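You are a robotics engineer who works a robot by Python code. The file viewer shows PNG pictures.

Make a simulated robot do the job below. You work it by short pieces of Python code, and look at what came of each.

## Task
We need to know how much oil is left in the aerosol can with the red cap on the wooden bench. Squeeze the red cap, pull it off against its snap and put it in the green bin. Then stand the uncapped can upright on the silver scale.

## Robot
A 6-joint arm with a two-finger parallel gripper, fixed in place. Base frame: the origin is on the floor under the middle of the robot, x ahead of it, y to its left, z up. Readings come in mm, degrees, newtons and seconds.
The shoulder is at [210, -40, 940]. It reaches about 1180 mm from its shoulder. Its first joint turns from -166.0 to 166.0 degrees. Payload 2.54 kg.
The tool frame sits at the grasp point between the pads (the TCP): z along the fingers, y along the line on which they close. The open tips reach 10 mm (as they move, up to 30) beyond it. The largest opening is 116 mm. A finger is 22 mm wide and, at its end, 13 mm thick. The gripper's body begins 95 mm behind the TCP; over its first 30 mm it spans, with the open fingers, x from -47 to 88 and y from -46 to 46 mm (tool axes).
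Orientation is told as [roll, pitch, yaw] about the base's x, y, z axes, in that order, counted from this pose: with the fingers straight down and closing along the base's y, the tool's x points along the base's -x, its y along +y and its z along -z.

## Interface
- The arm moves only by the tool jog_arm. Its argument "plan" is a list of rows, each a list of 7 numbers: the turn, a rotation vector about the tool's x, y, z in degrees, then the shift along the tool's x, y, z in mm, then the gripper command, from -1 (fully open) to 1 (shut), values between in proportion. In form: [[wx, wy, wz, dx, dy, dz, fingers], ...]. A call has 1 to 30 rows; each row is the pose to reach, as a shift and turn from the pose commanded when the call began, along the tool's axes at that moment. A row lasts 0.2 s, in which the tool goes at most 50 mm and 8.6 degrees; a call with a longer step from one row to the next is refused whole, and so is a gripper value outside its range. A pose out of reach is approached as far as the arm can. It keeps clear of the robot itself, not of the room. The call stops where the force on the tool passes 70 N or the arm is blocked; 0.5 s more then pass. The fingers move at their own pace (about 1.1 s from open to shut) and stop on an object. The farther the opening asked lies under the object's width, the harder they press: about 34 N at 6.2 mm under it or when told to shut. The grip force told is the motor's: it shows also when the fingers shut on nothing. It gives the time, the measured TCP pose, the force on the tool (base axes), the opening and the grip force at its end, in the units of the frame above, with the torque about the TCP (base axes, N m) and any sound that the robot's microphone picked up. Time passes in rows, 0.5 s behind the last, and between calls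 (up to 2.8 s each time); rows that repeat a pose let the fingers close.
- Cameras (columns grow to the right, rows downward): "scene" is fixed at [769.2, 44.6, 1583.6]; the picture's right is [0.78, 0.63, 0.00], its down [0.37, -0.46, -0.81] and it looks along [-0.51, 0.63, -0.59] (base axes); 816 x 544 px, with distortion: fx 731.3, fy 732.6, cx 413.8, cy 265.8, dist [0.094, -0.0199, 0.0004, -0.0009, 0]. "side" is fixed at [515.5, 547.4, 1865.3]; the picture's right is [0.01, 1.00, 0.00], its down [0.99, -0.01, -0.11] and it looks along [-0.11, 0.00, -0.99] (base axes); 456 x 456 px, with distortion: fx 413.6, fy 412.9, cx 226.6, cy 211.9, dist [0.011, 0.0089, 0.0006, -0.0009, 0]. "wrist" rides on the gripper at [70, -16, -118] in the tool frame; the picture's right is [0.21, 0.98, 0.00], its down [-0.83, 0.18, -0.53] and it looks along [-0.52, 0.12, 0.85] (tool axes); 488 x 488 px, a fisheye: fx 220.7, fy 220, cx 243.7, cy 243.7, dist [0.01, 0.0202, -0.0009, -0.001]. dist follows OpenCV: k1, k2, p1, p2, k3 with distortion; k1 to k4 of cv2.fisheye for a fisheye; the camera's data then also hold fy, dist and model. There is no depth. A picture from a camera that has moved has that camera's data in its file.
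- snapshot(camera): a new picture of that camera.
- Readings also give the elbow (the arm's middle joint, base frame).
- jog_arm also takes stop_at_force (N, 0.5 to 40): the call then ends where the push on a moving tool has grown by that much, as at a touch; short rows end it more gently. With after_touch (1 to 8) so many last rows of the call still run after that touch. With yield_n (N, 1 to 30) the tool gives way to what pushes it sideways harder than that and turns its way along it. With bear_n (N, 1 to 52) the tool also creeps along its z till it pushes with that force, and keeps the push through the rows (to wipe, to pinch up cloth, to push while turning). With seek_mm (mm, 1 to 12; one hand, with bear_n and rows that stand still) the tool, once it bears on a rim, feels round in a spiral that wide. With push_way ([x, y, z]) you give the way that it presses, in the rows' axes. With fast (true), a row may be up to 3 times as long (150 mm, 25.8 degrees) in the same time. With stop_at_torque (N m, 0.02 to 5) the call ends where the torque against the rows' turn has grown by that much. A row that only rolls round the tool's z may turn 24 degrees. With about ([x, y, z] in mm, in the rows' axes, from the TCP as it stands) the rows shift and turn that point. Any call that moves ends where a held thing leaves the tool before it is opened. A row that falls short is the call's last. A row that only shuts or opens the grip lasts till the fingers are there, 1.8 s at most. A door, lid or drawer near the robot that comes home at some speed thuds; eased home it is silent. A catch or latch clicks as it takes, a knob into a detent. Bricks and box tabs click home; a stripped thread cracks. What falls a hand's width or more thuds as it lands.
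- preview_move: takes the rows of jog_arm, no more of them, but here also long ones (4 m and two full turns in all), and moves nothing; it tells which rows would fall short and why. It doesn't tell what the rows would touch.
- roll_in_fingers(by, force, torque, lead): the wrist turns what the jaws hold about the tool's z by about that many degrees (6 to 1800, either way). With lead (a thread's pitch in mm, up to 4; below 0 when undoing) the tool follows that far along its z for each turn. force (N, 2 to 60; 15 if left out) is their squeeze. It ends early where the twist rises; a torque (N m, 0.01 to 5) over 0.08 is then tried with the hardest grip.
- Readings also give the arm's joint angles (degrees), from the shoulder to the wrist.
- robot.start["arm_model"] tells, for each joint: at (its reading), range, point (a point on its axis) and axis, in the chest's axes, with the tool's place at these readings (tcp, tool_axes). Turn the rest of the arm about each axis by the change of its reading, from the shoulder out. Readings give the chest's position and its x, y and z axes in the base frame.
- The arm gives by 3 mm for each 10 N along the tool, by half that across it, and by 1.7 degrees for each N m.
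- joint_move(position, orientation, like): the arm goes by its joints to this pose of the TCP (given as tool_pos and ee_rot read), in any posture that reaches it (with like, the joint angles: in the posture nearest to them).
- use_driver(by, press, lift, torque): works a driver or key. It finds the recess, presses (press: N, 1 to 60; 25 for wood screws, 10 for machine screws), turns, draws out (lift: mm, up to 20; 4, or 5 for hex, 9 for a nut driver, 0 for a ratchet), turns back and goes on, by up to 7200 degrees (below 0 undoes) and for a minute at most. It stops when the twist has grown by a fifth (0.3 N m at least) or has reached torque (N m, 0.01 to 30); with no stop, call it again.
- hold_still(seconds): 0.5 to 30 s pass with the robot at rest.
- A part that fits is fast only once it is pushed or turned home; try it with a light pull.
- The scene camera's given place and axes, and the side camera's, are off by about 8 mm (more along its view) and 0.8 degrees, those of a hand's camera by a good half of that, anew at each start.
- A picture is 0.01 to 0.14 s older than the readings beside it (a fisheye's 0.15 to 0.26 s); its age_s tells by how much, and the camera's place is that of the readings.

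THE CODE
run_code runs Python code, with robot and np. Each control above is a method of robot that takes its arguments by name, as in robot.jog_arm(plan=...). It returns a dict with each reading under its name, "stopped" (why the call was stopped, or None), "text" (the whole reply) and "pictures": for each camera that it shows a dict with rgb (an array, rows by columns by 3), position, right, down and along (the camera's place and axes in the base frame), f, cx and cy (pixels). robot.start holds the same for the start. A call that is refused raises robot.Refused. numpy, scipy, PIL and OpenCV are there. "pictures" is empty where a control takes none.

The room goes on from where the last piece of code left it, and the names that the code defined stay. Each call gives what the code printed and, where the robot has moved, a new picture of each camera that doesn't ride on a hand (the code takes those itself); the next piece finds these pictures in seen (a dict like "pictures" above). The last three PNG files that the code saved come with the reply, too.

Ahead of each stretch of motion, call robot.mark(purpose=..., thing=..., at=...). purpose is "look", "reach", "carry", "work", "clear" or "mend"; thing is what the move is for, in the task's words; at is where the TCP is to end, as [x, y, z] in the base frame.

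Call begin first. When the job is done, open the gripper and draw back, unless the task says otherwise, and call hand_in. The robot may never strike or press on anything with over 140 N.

Request:
begin()

```text
The code runs in /workdir/runs/start0.
time_s: 0.0
tool_pos: [415.9, 229.7, 1183.6]
ee_rot: [0.0, -0.1, 0.1]
contact_force: [1.2, 0.2, -0.2]
torque: [0.01, -0.01, -0.04]
width: 115.8
gripper_force: 0.1
joint angles: [-52.8, -19.7, 0.0, 79.8, 0.0, 90.0, 52.8]
elbow: [121.0, -160.5, 1357.3]
chest position: [209.6, -0.6, 939.1]
chest axes: [[1.0, 0.0, -0.0005], [0.0, 1.0, -0.0001], [0.0005, 0.0001, 1.0]]
at 0 s; pictures: scene, side
```

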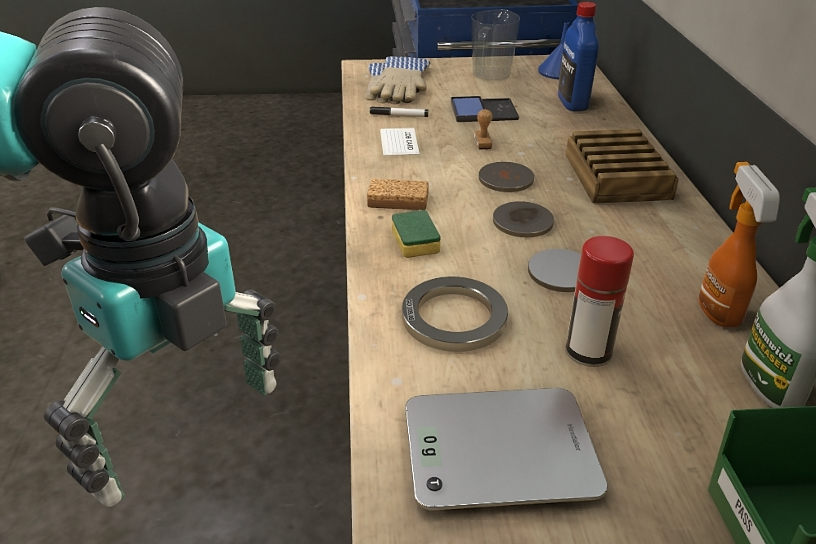

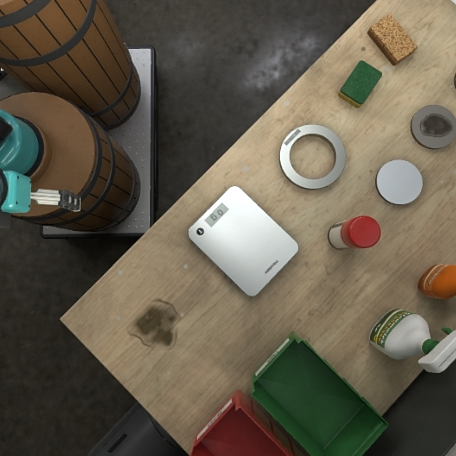

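```python
s=robot.start
for k,v in s.items():
    if k!='pictures': print(k,':',v)
for c,p in s['pictures'].items():
    print(c,{k:(v if k!='rgb' else v.shape) for k,v in p.items()})
from PIL import Image
w=robot.snapshot(camera='wrist')
print(w['text'])
p=w['pictures']['wrist']
print({k:(v if k!='rgb' else v.shape) for k,v in p.items()})
Image.fromarray(p['rgb']).resize((976,976),Image.LANCZOS).save('w.png')
Image.fromarray(s['pictures']['scene']['rgb']).resize((1632,1088),Image.LANCZOS).save('scene.png')
Image.fromarray(s['pictures']['side']['rgb']).resize((1368,1368),Image.LANCZOS).save('side.png')
```

```text
stopped : None
text : time_s: 0.0
tool_pos: [415.9, 229.7, 1183.6]
ee_rot: [0.0, -0.1, 0.1]
contact_force: [1.2, 0.2, -0.2]
torque: [0.01, -0.01, -0.04]
width: 115.8
gripper_force: 0.1
joint angles: [-52.8, -19.7, 0.0, 79.8, 0.0, 90.0, 52.8]
elbow: [121.0, -160.5, 1357.3]
chest position: [209.6, -0.6, 939.1]
chest axes: [[1.0, 0.0, -0.0005], [0.0, 1.0, -0.0001], [0.0005, 0.0001, 1.0]]
time_s : 0.0
tool_pos : [415.9, 229.7, 1183.6]
ee_rot : [0.0, -0.1, 0.1]
contact_force : [1.2, 0.2, -0.2]
torque : [0.01, -0.01, -0.04]
width : 115.8
gripper_force : 0.1
joint angles : [-52.8, -19.7, 0.0, 79.8, 0.0, 90.0, 52.8]
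elbow : [121.0, -160.5, 1357.3]
chest position : [209.6, -0.6, 939.1]
chest axes : [[1.0, 0.0, -0.0005], [0.0, 1.0, -0.0001], [0.0005, 0.0001, 1.0]]
arm_model : {'at': [-52.78, -19.7, 0.0, 79.85, 0.01, 89.98, 52.78], 'range': [[-164.0, 164.0], [-52.0, 84.0], [0.0, 0.0], [28.0, 167.0], [-164.0, 164.0], [-115.0, 115.0], [-172.0, 172.0]], 'point': [[-0.4, -40.0, -159.2], [-0.5, -40.1, 0.8], [-27.8, -75.9, 126.5], [-91.4, -159.6, 419.9], [143.6, 149.9, 489.6], [204.1, 229.5, 489.6], [204.1, 229.6, 424.6]], 'axis': [[0.0005, 0.0001, -1.0], [0.0, 0.0, 0.0], [0.0, 0.0, 0.0], [0.0, 0.0, 0.0], [0.6048, 0.7964, 0.0003], [-0.7964, 0.6048, -0.0001], [0.0006, 0.0006, -1.0]], 'slides': [False, False, False, False, False, False, False], 'tcp': [204.2, 229.7, 244.6], 'tool_axes': [[-1.0, -0.0001, -0.0006], [-0.0001, 1.0, 0.0006], [0.0006, 0.0006, -1.0]]}
scene {'position': array([ 769.2,   44.6, 1583.6]), 'right': array([0.7793, 0.6267, 0.    ]), 'down': array([ 0.3673, -0.4567, -0.8103]), 'along': array([-0.5078,  0.6314, -0.5861]), 'f': 731.3, 'cx': 413.8, 'cy': 265.8, 'fy': 732.6, 'dist': array([ 0.094 , -0.0199,  0.0004, -0.0009,  0.    ]), 'model': 'radial', 'age_s': 0.104, 'rgb': (544, 816, 3)}
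wrist {'position': array([ 345.8,  214.9, 1301.8]), 'right': array([-2.137e-01,  9.769e-01,  9.000e-04]), 'down': array([0.826 , 0.1801, 0.5342]), 'along': array([ 0.5217,  0.1149, -0.8453]), 'f': 220.7, 'cx': 243.7, 'cy': 243.7, 'fy': 220.0, 'dist': array([ 0.01  ,  0.0202, -0.0009, -0.001 ]), 'model': 'fisheye', 'age_s': 0.231, 'rgb': (488, 488, 3)}
side {'position': array([ 515.5,  547.4, 1865.3]), 'right': array([0.0098, 1.    , 0.    ]), 'down': array([ 0.9937, -0.0097, -0.1118]), 'along': array([-0.1118,  0.0011, -0.9937]), 'f': 413.6, 'cx': 226.6, 'cy': 211.9, 'fy': 412.9, 'dist': array([ 0.011 ,  0.0089,  0.0006, -0.0009,  0.    ]), 'model': 'radial', 'age_s': 0.082, 'rgb': (456, 456, 3)}
taken
{'position': array([ 345.8,  214.9, 1301.8]), 'right': array([-2.137e-01,  9.769e-01,  9.000e-04]), 'down': array([0.826 , 0.1801, 0.5342]), 'along': array([ 0.5217,  0.1149, -0.8453]), 'f': 220.7, 'cx': 243.7, 'cy': 243.7, 'fy': 220.0, 'dist': array([ 0.01  ,  0.0202, -0.0009, -0.001 ]), 'model': 'fisheye', 'age_s': 0.231, 'rgb': (488, 488, 3)}
at 0 s; pictures: w.png, scene.png, side.png
```

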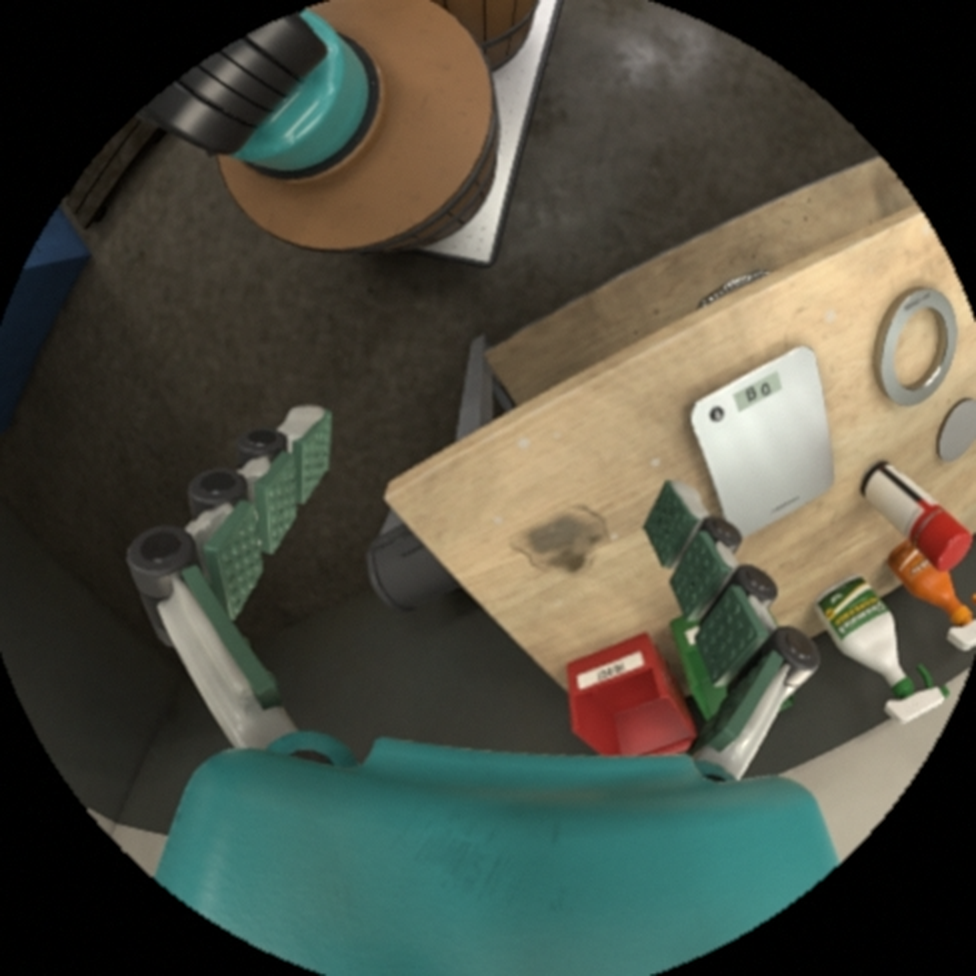

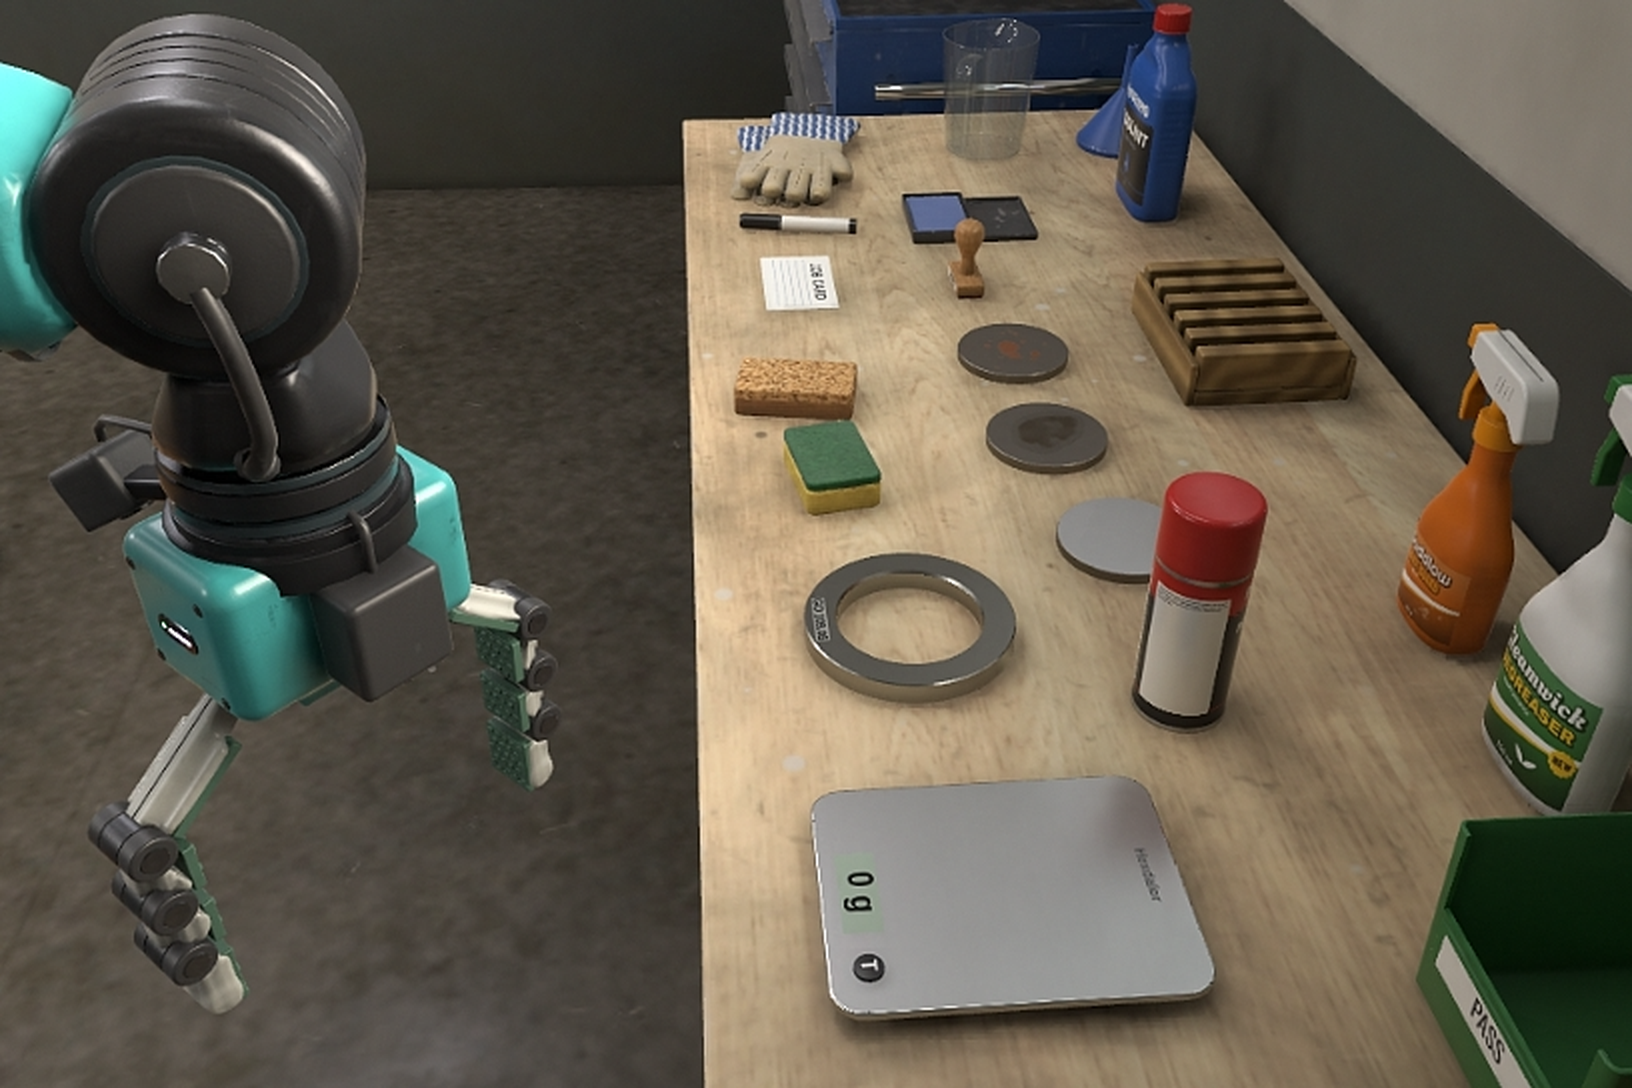

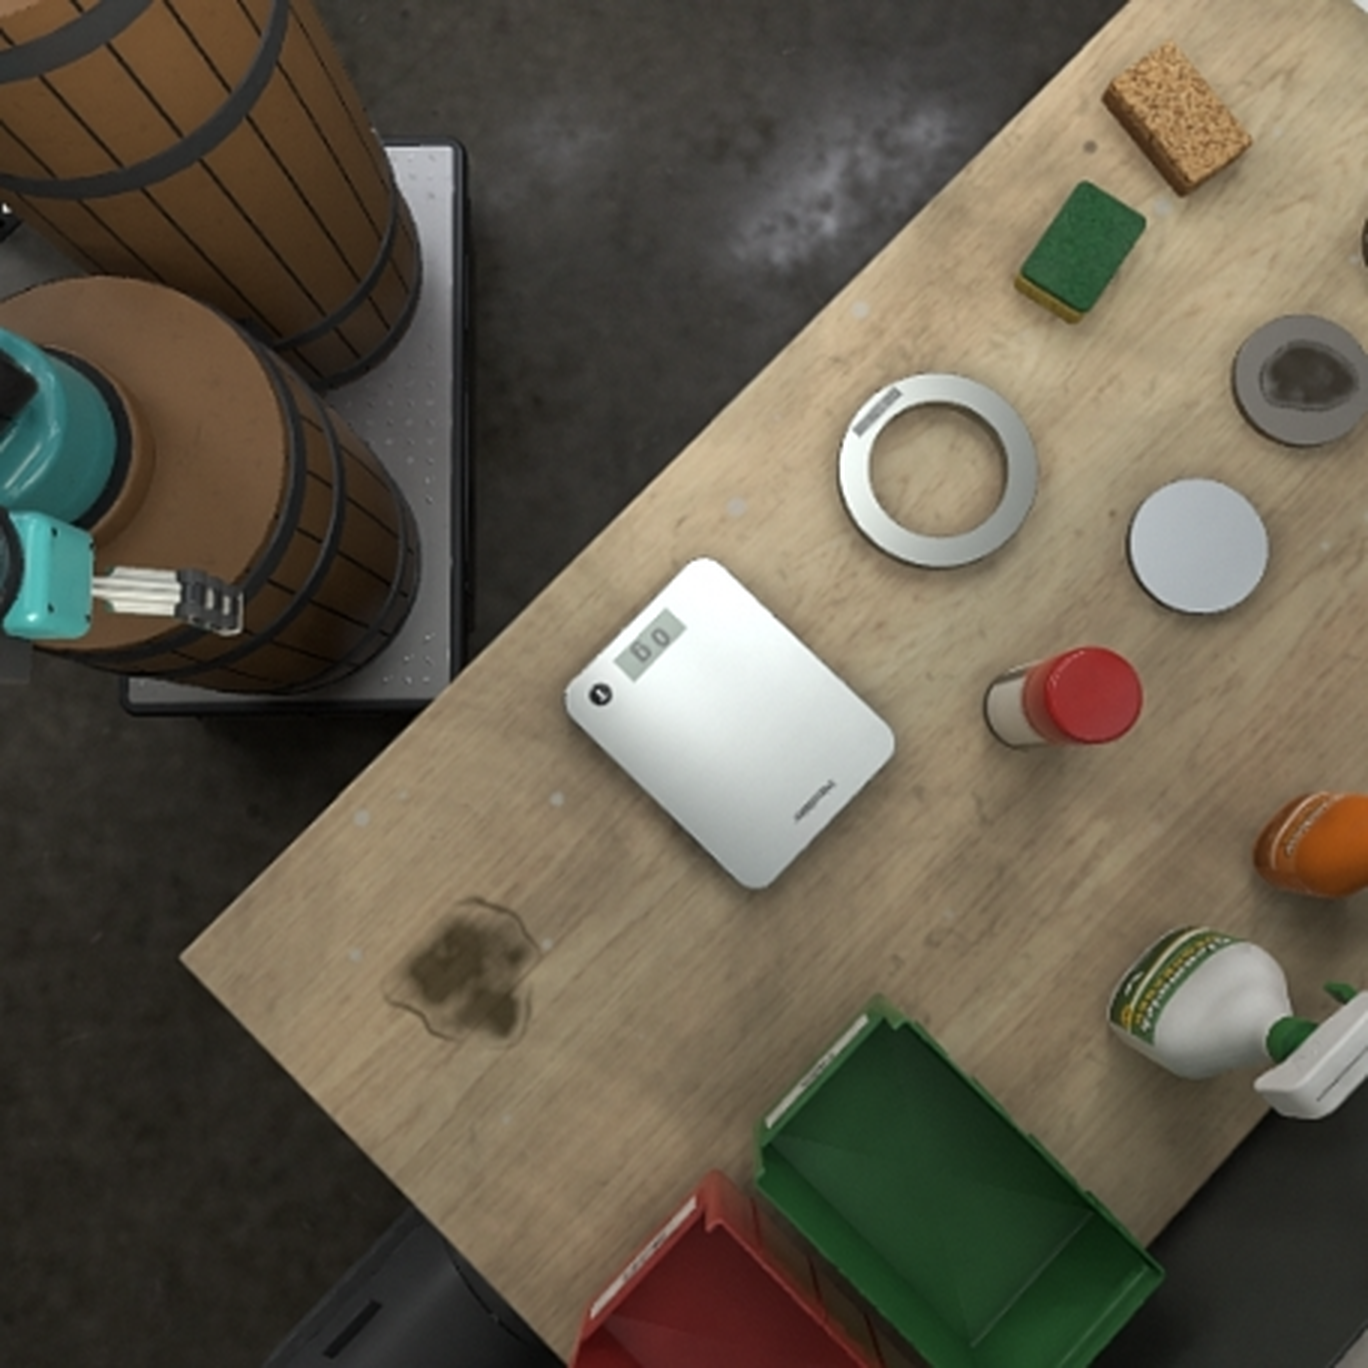

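```python
import cv2
from scipy.spatial.transform import Rotation as Rot
from scipy.optimize import least_squares
from PIL import ImageDraw
S0=s['pictures']['scene']; D0=s['pictures']['side']; W0=p
def camR(c):
    M=np.array([c['right'],c['down'],c['along']],float)
    u,_,vt=np.linalg.svd(M); return u@vt
def K(c): return np.array([[c['f'],0,c['cx']],[0,c['fy'],c['cy']],[0,0,1.]])
def proj(c,P):
    P=np.atleast_2d(np.array(P,float)); Q=(P-c['position'])@camR(c).T
    if c['model']=='fisheye':
        r=np.hypot(Q[:,0],Q[:,1]); th=np.arctan2(r,Q[:,2]); k=c['dist']
        td=th*(1+k[0]*th**2+k[1]*th**4+k[2]*th**6+k[3]*th**8)
        return np.c_[c['f']*td*Q[:,0]/r+c['cx'],c['fy']*td*Q[:,1]/r+c['cy']]
    return cv2.projectPoints(Q,np.zeros(3),np.zeros(3),K(c),np.array(c['dist'],float))[0].reshape(-1,2)
def ray(c,uv):
    if c['model']=='fisheye':
        x=(uv[0]-c['cx'])/c['f']; y=(uv[1]-c['cy'])/c['fy']; td=np.hypot(x,y); k=c['dist']; th=td
        for i in range(30):
            th-= (th*(1+k[0]*th**2+k[1]*th**4+k[2]*th**6+k[3]*th**8)-td)/(1+3*k[0]*th**2+5*k[1]*th**4+7*k[2]*th**6+9*k[3]*th**8)
        d=np.array([np.sin(th)*x/td,np.sin(th)*y/td,np.cos(th)])
    else:
        n=cv2.undistortPoints(np.array([[uv]],float),K(c),np.array(c['dist'],float)).ravel()
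        d=np.array([n[0],n[1],1.]); d/=np.linalg.norm(d)
    return camR(c).T@d
def onz(c,uv,z):
    d=ray(c,uv); o=np.array(c['position']); return o+d*(z-o[2])/d[2]
def tri(obs):
    A=np.zeros((3,3)); b=np.zeros(3)
    for c,uv in obs:
        d=ray(c,uv); M=np.eye(3)-np.outer(d,d); A+=M; b+=M@c['position']
    P=np.linalg.solve(A,b)
    return P,[np.round(proj(c,P)[0]-uv,1) for c,uv in obs]
def crop(c,box,z,name,pts=None,grid=10):
    x0,y0,x1,y1=box
    im=Image.fromarray(c['rgb']).crop(box).resize(((x1-x0)*z,(y1-y0)*z),Image.BICUBIC)
    d=ImageDraw.Draw(im)
    if grid:
        for x in range((x0//grid+1)*grid,x1,grid):
            X=(x-x0+.5)*z; d.line([X,0,X,8],fill='yellow'); d.text((X-8,9),str(x),fill='yellow')
        for y in range((y0//grid+1)*grid,y1,grid):
            Y=(y-y0+.5)*z; d.line([0,Y,8,Y],fill='yellow'); d.text((10,Y-5),str(y),fill='yellow')
    if pts is not None:
        for u,v in pts:
            X=(u-x0+.5)*z;Y=(v-y0+.5)*z; d.ellipse([X-1.2,Y-1.2,X+1.2,Y+1.2],fill='cyan')
    if name: im.save(name)
    return im
np.set_printoptions(precision=2,suppress=True)
a=lambda x,y:((x+.5)/2-.5,(y+.5)/2-.5)
b=lambda x,y:((x+.5)/3-.5,(y+.5)/3-.5)
pts={'T':(a(869,967),b(600,694),a(717,413)),
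'spot1':(a(793,763),b(736,508),None),
'spot2':(a(724,594),b(860,310),None),
'dark':(a(761,435),b(1090,147),None),
'cap':(a(1217,503),b(1094,695),None),
'ring':(a(910,618),b(938,468),a(920,346)),
'disc':(a(1047,434),b(1303,379),None),
'corner':(None,b(180,958),a(386,488)),
'spot3':(None,b(557,799),a(655,463)),
'spot4':(None,b(361,818),a(523,442)),
'spot1b':(a(793,763),b(736,508),a(832,316)),
}
for k,v in pts.items():
    print(k,*tri([(c,u) for c,u in zip((S0,D0,W0),v) if u is not None]))
crop(S0,(545,225,655,375),8,'a.png'); crop(D0,(315,200,395,265),12,'b.png'); crop(W0,(420,220,488,295),12,'c.png')
```

```text
T [450.5  484.36 892.44] [array([ 3.3, -5.7]), array([-0.1, -0.1]), array([-3. , -1.2])]
spot1 [296.18 594.78 863.08] [array([0.2, 0.1]), array([-0.1, -0.1])]
spot2 [131.   702.47 863.75] [array([-1.6, -0.4]), array([0.5, 0.9])]
dark [ -9.11 903.78 859.73] [array([-3. , -0.8]), array([1.1, 2. ])]
cap [ 466.11  827.79 1028.78] [array([-2.1, -0.2]), array([0.6, 1.2])]
ring [273.34 757.97 886.72] [array([-1. , -5.5]), array([0.4, 1.2]), array([-2.6, -0.7])]
disc [ 196.21 1072.39  858.3 ] [array([-3.4, -0.5]), array([1.2, 2.2])]
corner [653.74 150.6  850.14] [array([ 1.5, -0.7]), array([-1.3,  0.5])]
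spot3 [531.91 450.35 882.08] [array([ 0.1, -0.2]), array([-0.2,  0.2])]
spot4 [544.61 296.22 875.74] [array([ 0.5, -0.5]), array([-0.6,  0.4])]
spot1b [299.92 594.14 877.23] [array([ 1.9, -5.9]), array([-0.1,  0.1]), array([-3.3, -1. ])]
at 0 s; pictures: a.png, b.png, c.png
```

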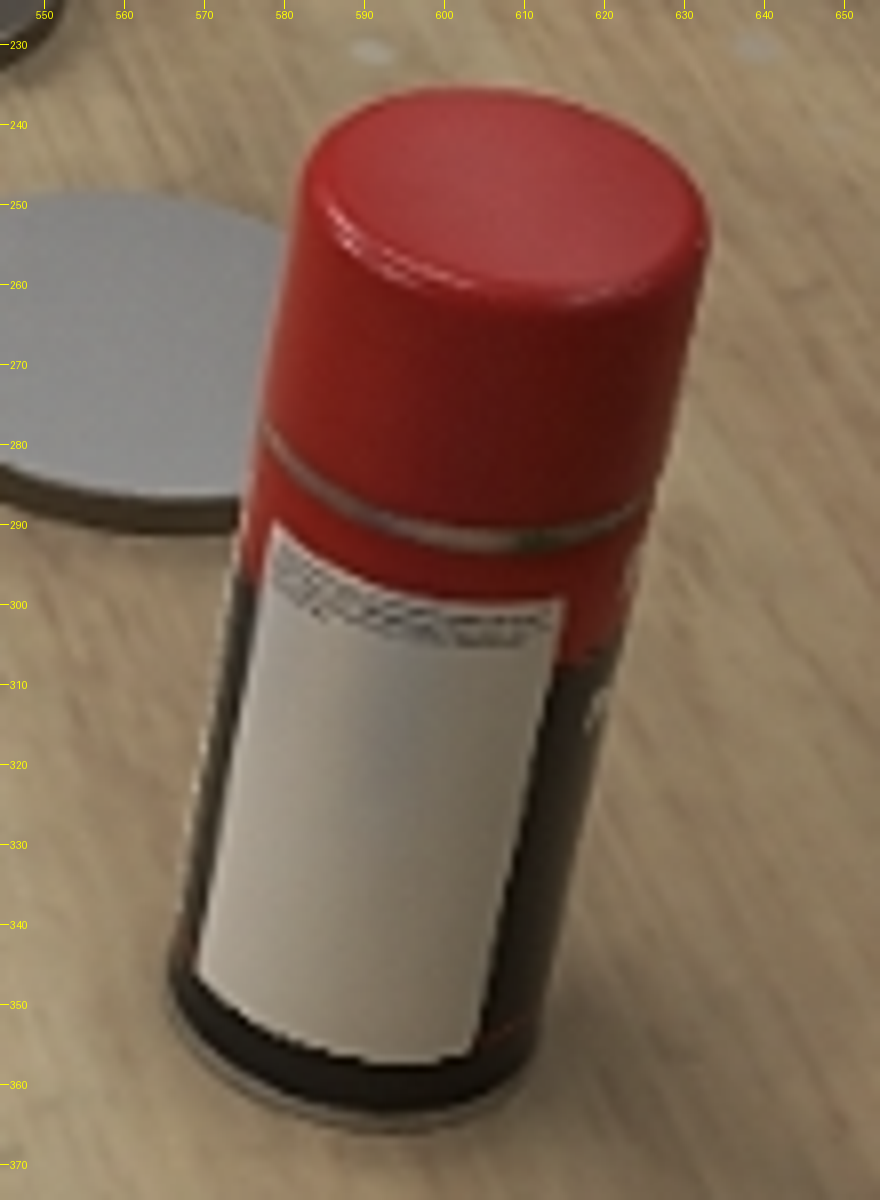

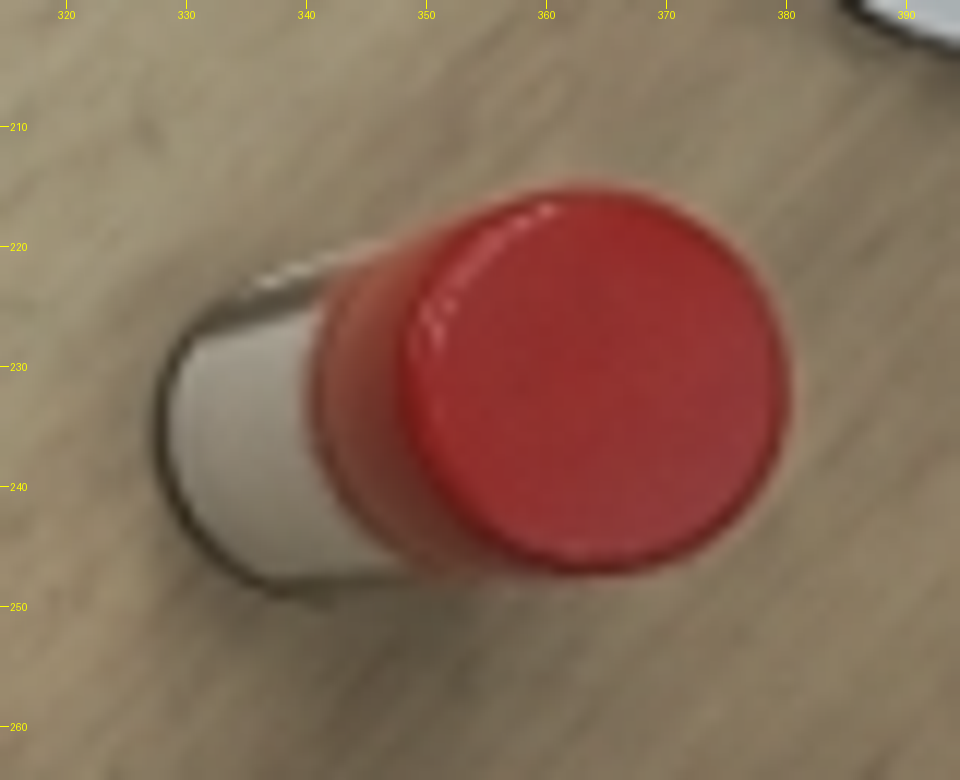

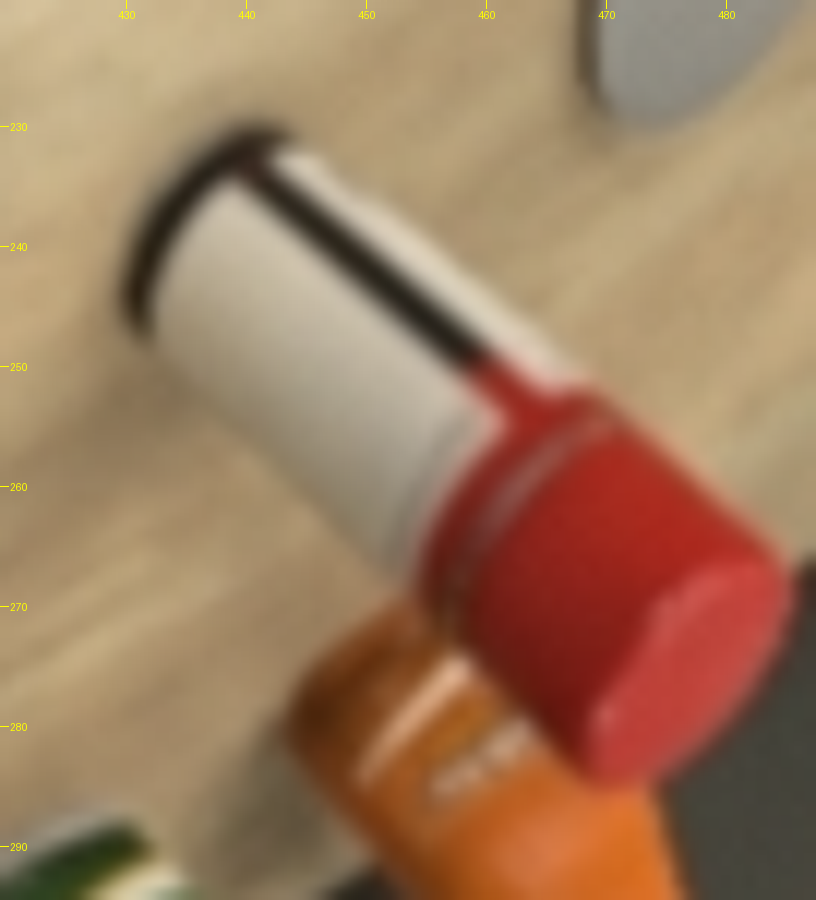

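```python
def avg(cam,n=6):
    ps=[robot.snapshot(camera=cam)['pictures'][cam] for i in range(n)]
    c=dict(ps[0]); c['rgb']=np.mean([q['rgb'].astype(float) for q in ps],0).round().astype(np.uint8); return c
S0=avg('scene');D0=avg('side');W0=avg('wrist')
def rect(c,z,x0=0,x1=950,y0=100,y1=1200,r=1.0):
    X,Y=np.meshgrid(np.arange(x0,x1,r),np.arange(y0,y1,r),indexing='ij')
    P=np.c_[X.ravel(),Y.ravel(),np.full(X.size,z)]
    if c['model']=='fisheye': uv=proj(c,P)
    else:
        Q=(P-c['position'])@camR(c).T; x=Q[:,0]/Q[:,2]; y=Q[:,1]/Q[:,2]; r2=x*x+y*y; k=c['dist']; f=1+k[0]*r2+k[1]*r2**2
        uv=np.c_[c['f']*(x*f+2*k[2]*x*y+k[3]*(r2+2*x*x))+c['cx'],c['fy']*(y*f+k[2]*(r2+2*y*y)+2*k[3]*x*y)+c['cy']]
        uv[r2>1.5]=-10
    uv=uv.astype(np.float32).reshape(*X.shape,2)
    return cv2.remap(c['rgb'],uv[...,0],uv[...,1],cv2.INTER_CUBIC)
for c,n in zip((S0,D0,W0),'abc'): Image.fromarray(rect(c,868)).save(n+'.png')
```

```text
at 0 s; pictures: a.png, b.png, c.png
```

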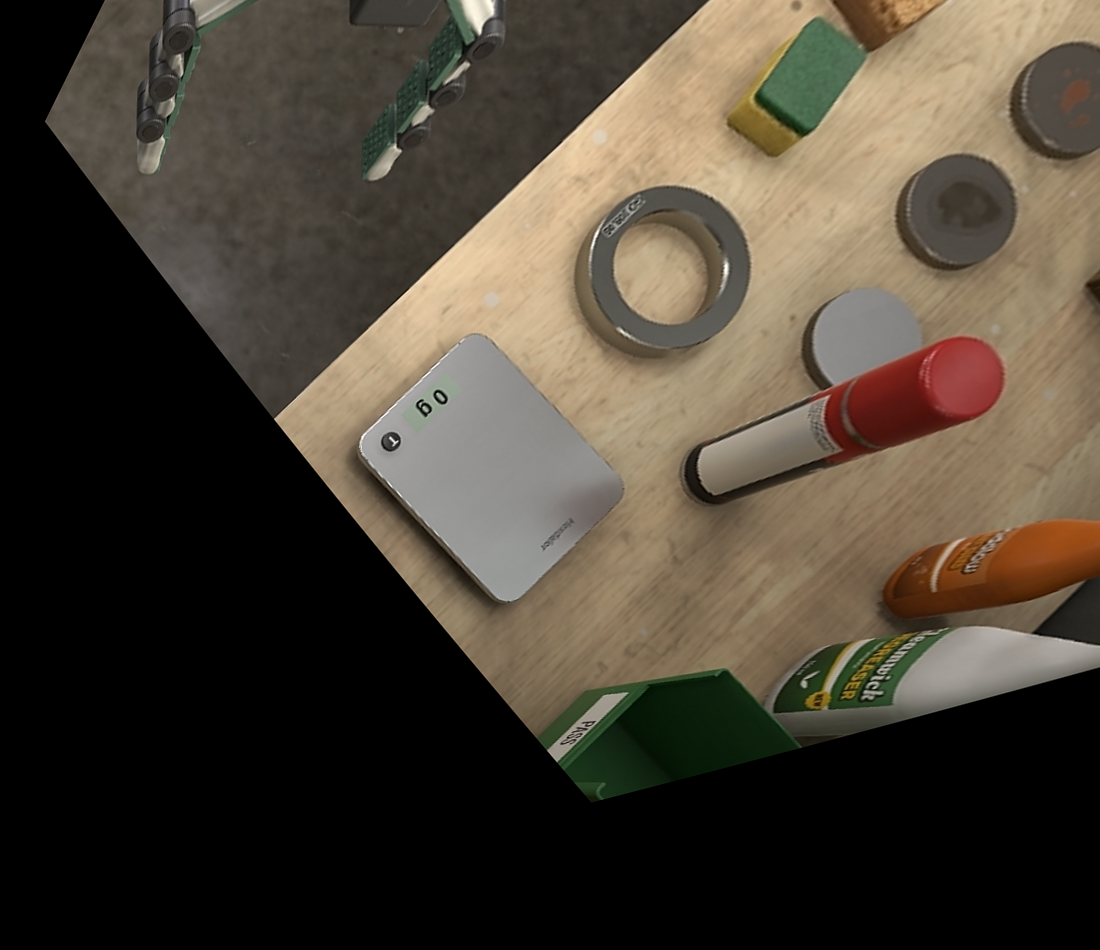

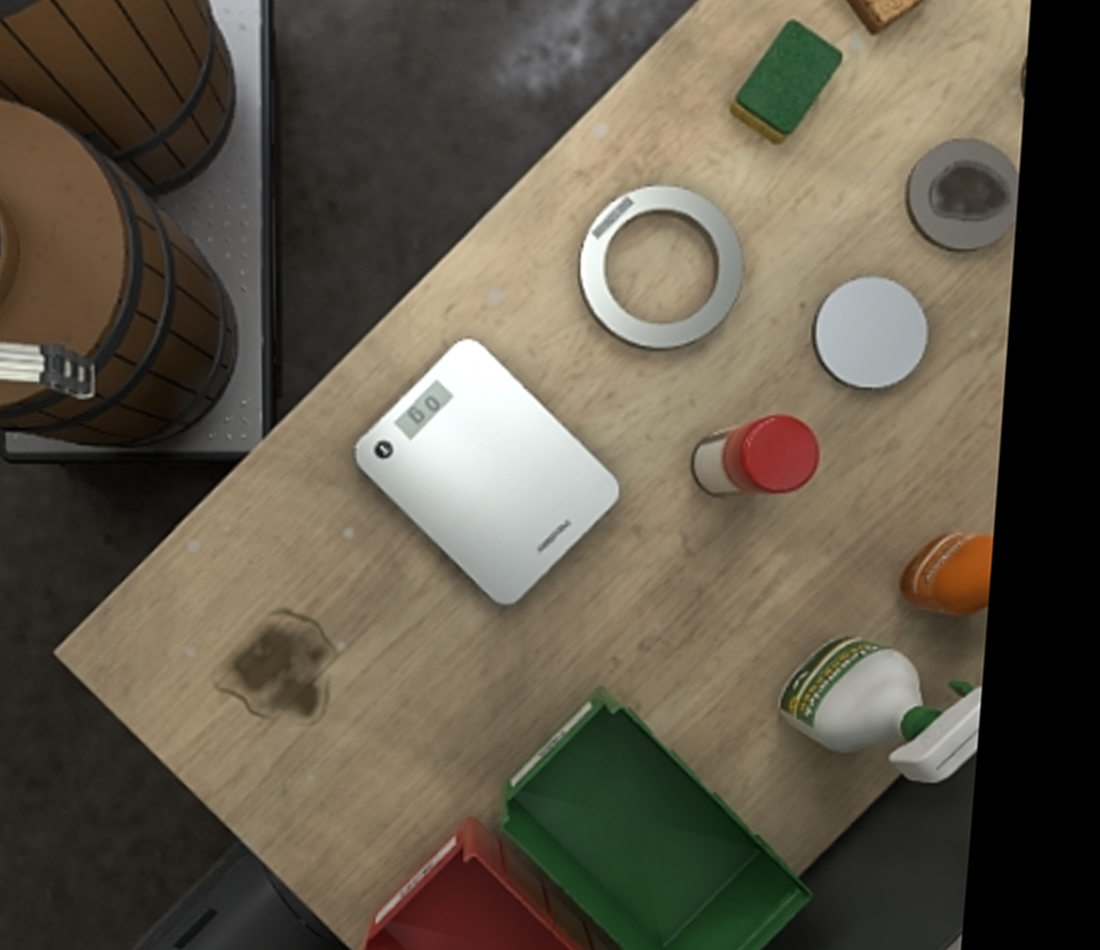

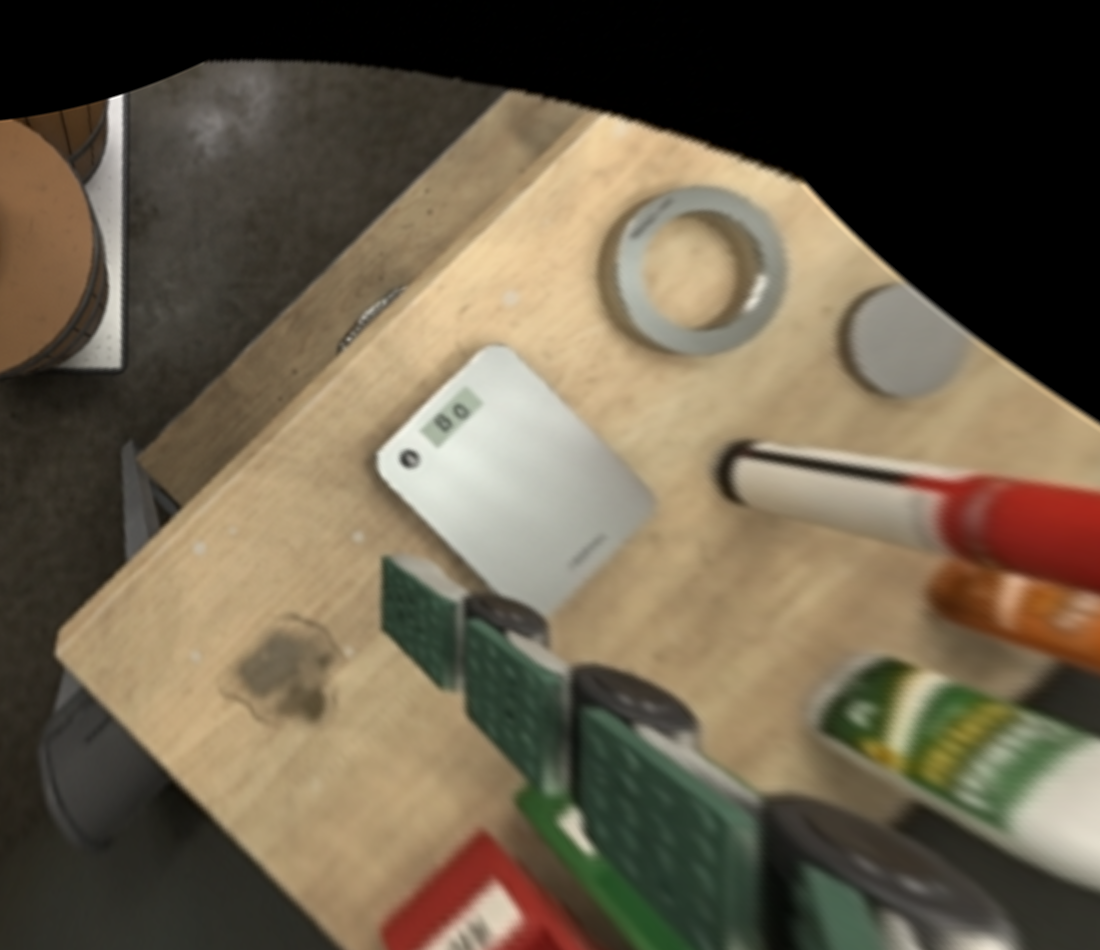

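```python
def rp(c,cr): return proj(c,[cr[1],100+cr[0],868])[0]
# name: (scene, side, wrist), group
M={'s1':((491.5,299.5),(496,297),(511,298),'t'),
's2':((600,137),(601,130),(619,128),'t'),
's3':(None,(348,533),(358.5,537),'t'),
's4':(None,(193.5,546),(199,548.5),'t'),
's5':(None,(190,652),(195,656),'t'),
's6':(None,(340,646),(348,652),'t'),
'cor':(None,(54,652),(56,655),'t'),
's7':((995,329),(1001,319),None,'x'),
's8':((643,632),(654,627),None,'x'),
'T':((391,441),(383,449.5),(409,459),'f'),
'zero':((441,397),(432,403),(461,411),'s'),
'g':((424,409),(415,416),(443,423),'s'),
'logo':((557,534),(553,536),(588,551),'s'),
'ring':((670,267),(661.5,266),(701,270),'f'),
'rlab':((623,217),(613,217),(653,217),'f'),
'd1':((866,340),(871,332),(908,341),'f'),
'd2':((963,208),(964.5,194),None,'f'),
'sp1':((818,15),(792,18),None,'f'),
'sp2':((868,52),(844,56),None,'f'),
}
OBS=[]
for k,v in M.items():
    if v[3]=='x': continue
    for n,c,u in zip('SDW',(S0,D0,W0),v[:3]):
        if u is not None: OBS.append((k,n,c,rp(c,u)))
G={k:v[3] for k,v in M.items() if v[3]!='x'}
G['cap']='f'; OBS+=[('cap','S',S0,np.array([607.7,248.8])),('cap','D',D0,np.array([364.3,231.1])),('cap','W',W0,np.array([477,275.6]))]
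G['dark']='t'; OBS+=[('dark','S',S0,np.array(a(761,435))),('dark','D',D0,np.array(b(1090,147)))]
def adj(c,x):
    d=dict(c); R=camR(c); R2=Rot.from_rotvec(np.radians(x[3:6])).as_matrix()@R
    d['position']=c['position']+R.T@x[:3]; d['right'],d['down'],d['along']=R2; return d
SIG={'S':np.array([4,4,7,.5,.5,.5]),'D':np.array([4,4,7,.5,.5,.5]),'W':np.array([2.3,2.3,4,.28,.28,.28])}
def bundle(OBS,G,extra=None):
    names=list(G); x0=np.r_[np.zeros(18),868,888,np.concatenate([tri([(c,u) for k,n,c,u in OBS if k==m])[0] for m in names])]
    def res(x):
        X={n:x[6*i:6*i+6] for i,n in enumerate('SDW')}; P=dict(zip(names,x[20:].reshape(-1,3)))
        r=[X[n]/SIG[n] for n in 'SDW']
        for k,n,c,u in OBS: r.append((proj(adj(c,X[n]),P[k])[0]-u)/.5)
        for k in names:
            if G[k]=='t': r.append([(P[k][2]-x[18])/.3])
            if G[k]=='s': r.append([(P[k][2]-x[19])/.3])
        if extra: r.append(extra(X,P))
        return np.concatenate(r)
    o=least_squares(res,x0,loss='soft_l1',f_scale=2); x=o.x
    sd=np.sqrt(np.diag(np.linalg.inv(o.jac.T@o.jac)))
    X={n:x[6*i:6*i+6] for i,n in enumerate('SDW')}; P=dict(zip(names,x[20:].reshape(-1,3)))
    print(X,'table',x[18],sd[18],'scale',x[19],'cost',o.cost)
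    for m,sdd in zip(names,sd[20:].reshape(-1,3)): print(m,P[m],sdd,[np.round(proj(adj(c,X[n]),P[k])[0]-u,1).tolist() for k,n,c,u in OBS if k==m])
    return X,P,x[18],x[19]
X,P,zt,zs=bundle(OBS,G)
crop(S0,(20,280,300,520),5,'a.png',grid=20); crop(D0,(0,160,100,230),12,'b.png'); crop(W0,(50,180,430,400),4,'c.png',grid=20)
```

```text
{'S': array([ 0.53, -1.91,  3.03, -0.55,  0.02,  0.88]), 'D': array([ 1.55, -0.73,  0.46,  0.03,  0.08, -0.68]), 'W': array([-1.22,  0.05,  1.14, -0.06,  0.07, -0.02])} table 880.9530643956756 5.696872843828117 scale 899.7602246775282 cost 10.257486781356388
s1 [299.79 596.18 880.97] [3.46 4.49 5.7 ] [[0.3, 0.0], [-0.2, -0.2], [-0.0, -0.3]]
s2 [136.51 702.37 880.95] [4.48 5.52 5.7 ] [[-0.2, 0.2], [0.1, -0.1], [0.2, 0.4]]
s3 [531.35 448.39 880.97] [3.41 3.47 5.7 ] [[0.2, 0.0], [-0.2, -0.1]]
s4 [542.47 294.93 880.94] [3.37 2.97 5.7 ] [[-0.2, 0.0], [0.1, 0.0]]
s5 [646.81 290.64 880.95] [3.94 3.07 5.7 ] [[0.0, -0.1], [-0.0, 0.1]]
s6 [642.72 438.73 880.95] [3.97 3.48 5.7 ] [[-0.0, -0.0], [0.0, 0.0]]
cor [645.49 156.19 880.95] [3.95 3.29 5.7 ] [[-0.0, -0.0], [0.0, 0.0]]
T [450.46 484.29 901.03] [3.08 3.57 5.45] [[0.2, 0.0], [-0.2, -0.1], [0.1, -0.2]]
zero [406.59 533.04 899.78] [3.15 3.84 5.41] [[-0.1, 0.0], [0.1, 0.2], [0.0, -0.1]]
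g [418.37 516.58 899.76] [3.12 3.72 5.41] [[-0.1, 0.1], [0.2, -0.1], [-0.0, 0.2]]
logo [536.58 648.38 899.74] [3.47 4.74 5.41] [[-0.1, -0.3], [0.0, 0.2], [-0.5, 0.0]]
ring [276.42 756.55 898.75] [3.83 5.82 5.74] [[-0.1, 0.0], [0.1, 0.1], [0.1, -0.0]]
rlab [228.36 710.42 898.52] [3.94 5.48 5.72] [[-0.1, -0.3], [0.1, 0.2], [-0.5, 0.0]]
d1 [340.58 959.9  892.66] [4.18 7.85 6.22] [[0.6, 0.1], [-0.4, -0.3], [0.5, -0.4]]
d2 [ 209.11 1052.89  893.96] [5.02 9.11 6.67] [[-0.2, -0.0], [0.1, 0.2]]
sp1 [ 45.7  880.32 914.06] [5.58 7.31 6.12] [[-0.2, -0.0], [0.1, 0.2]]
sp2 [ 81.46 928.17 915.06] [5.46 7.77 6.18] [[0.3, 0.1], [-0.2, -0.4]]
cap [ 467.6   817.31 1056.42] [3.47 5.76 4.53] [[-0.2, 0.1], [0.2, -0.1], [-0.0, 0.3]]
dark [  1.62 898.38 880.95] [5.83 7.46 5.71] [[-0.2, -0.0], [0.1, 0.2]]
at 0 s; pictures: a.png, b.png, c.png
```

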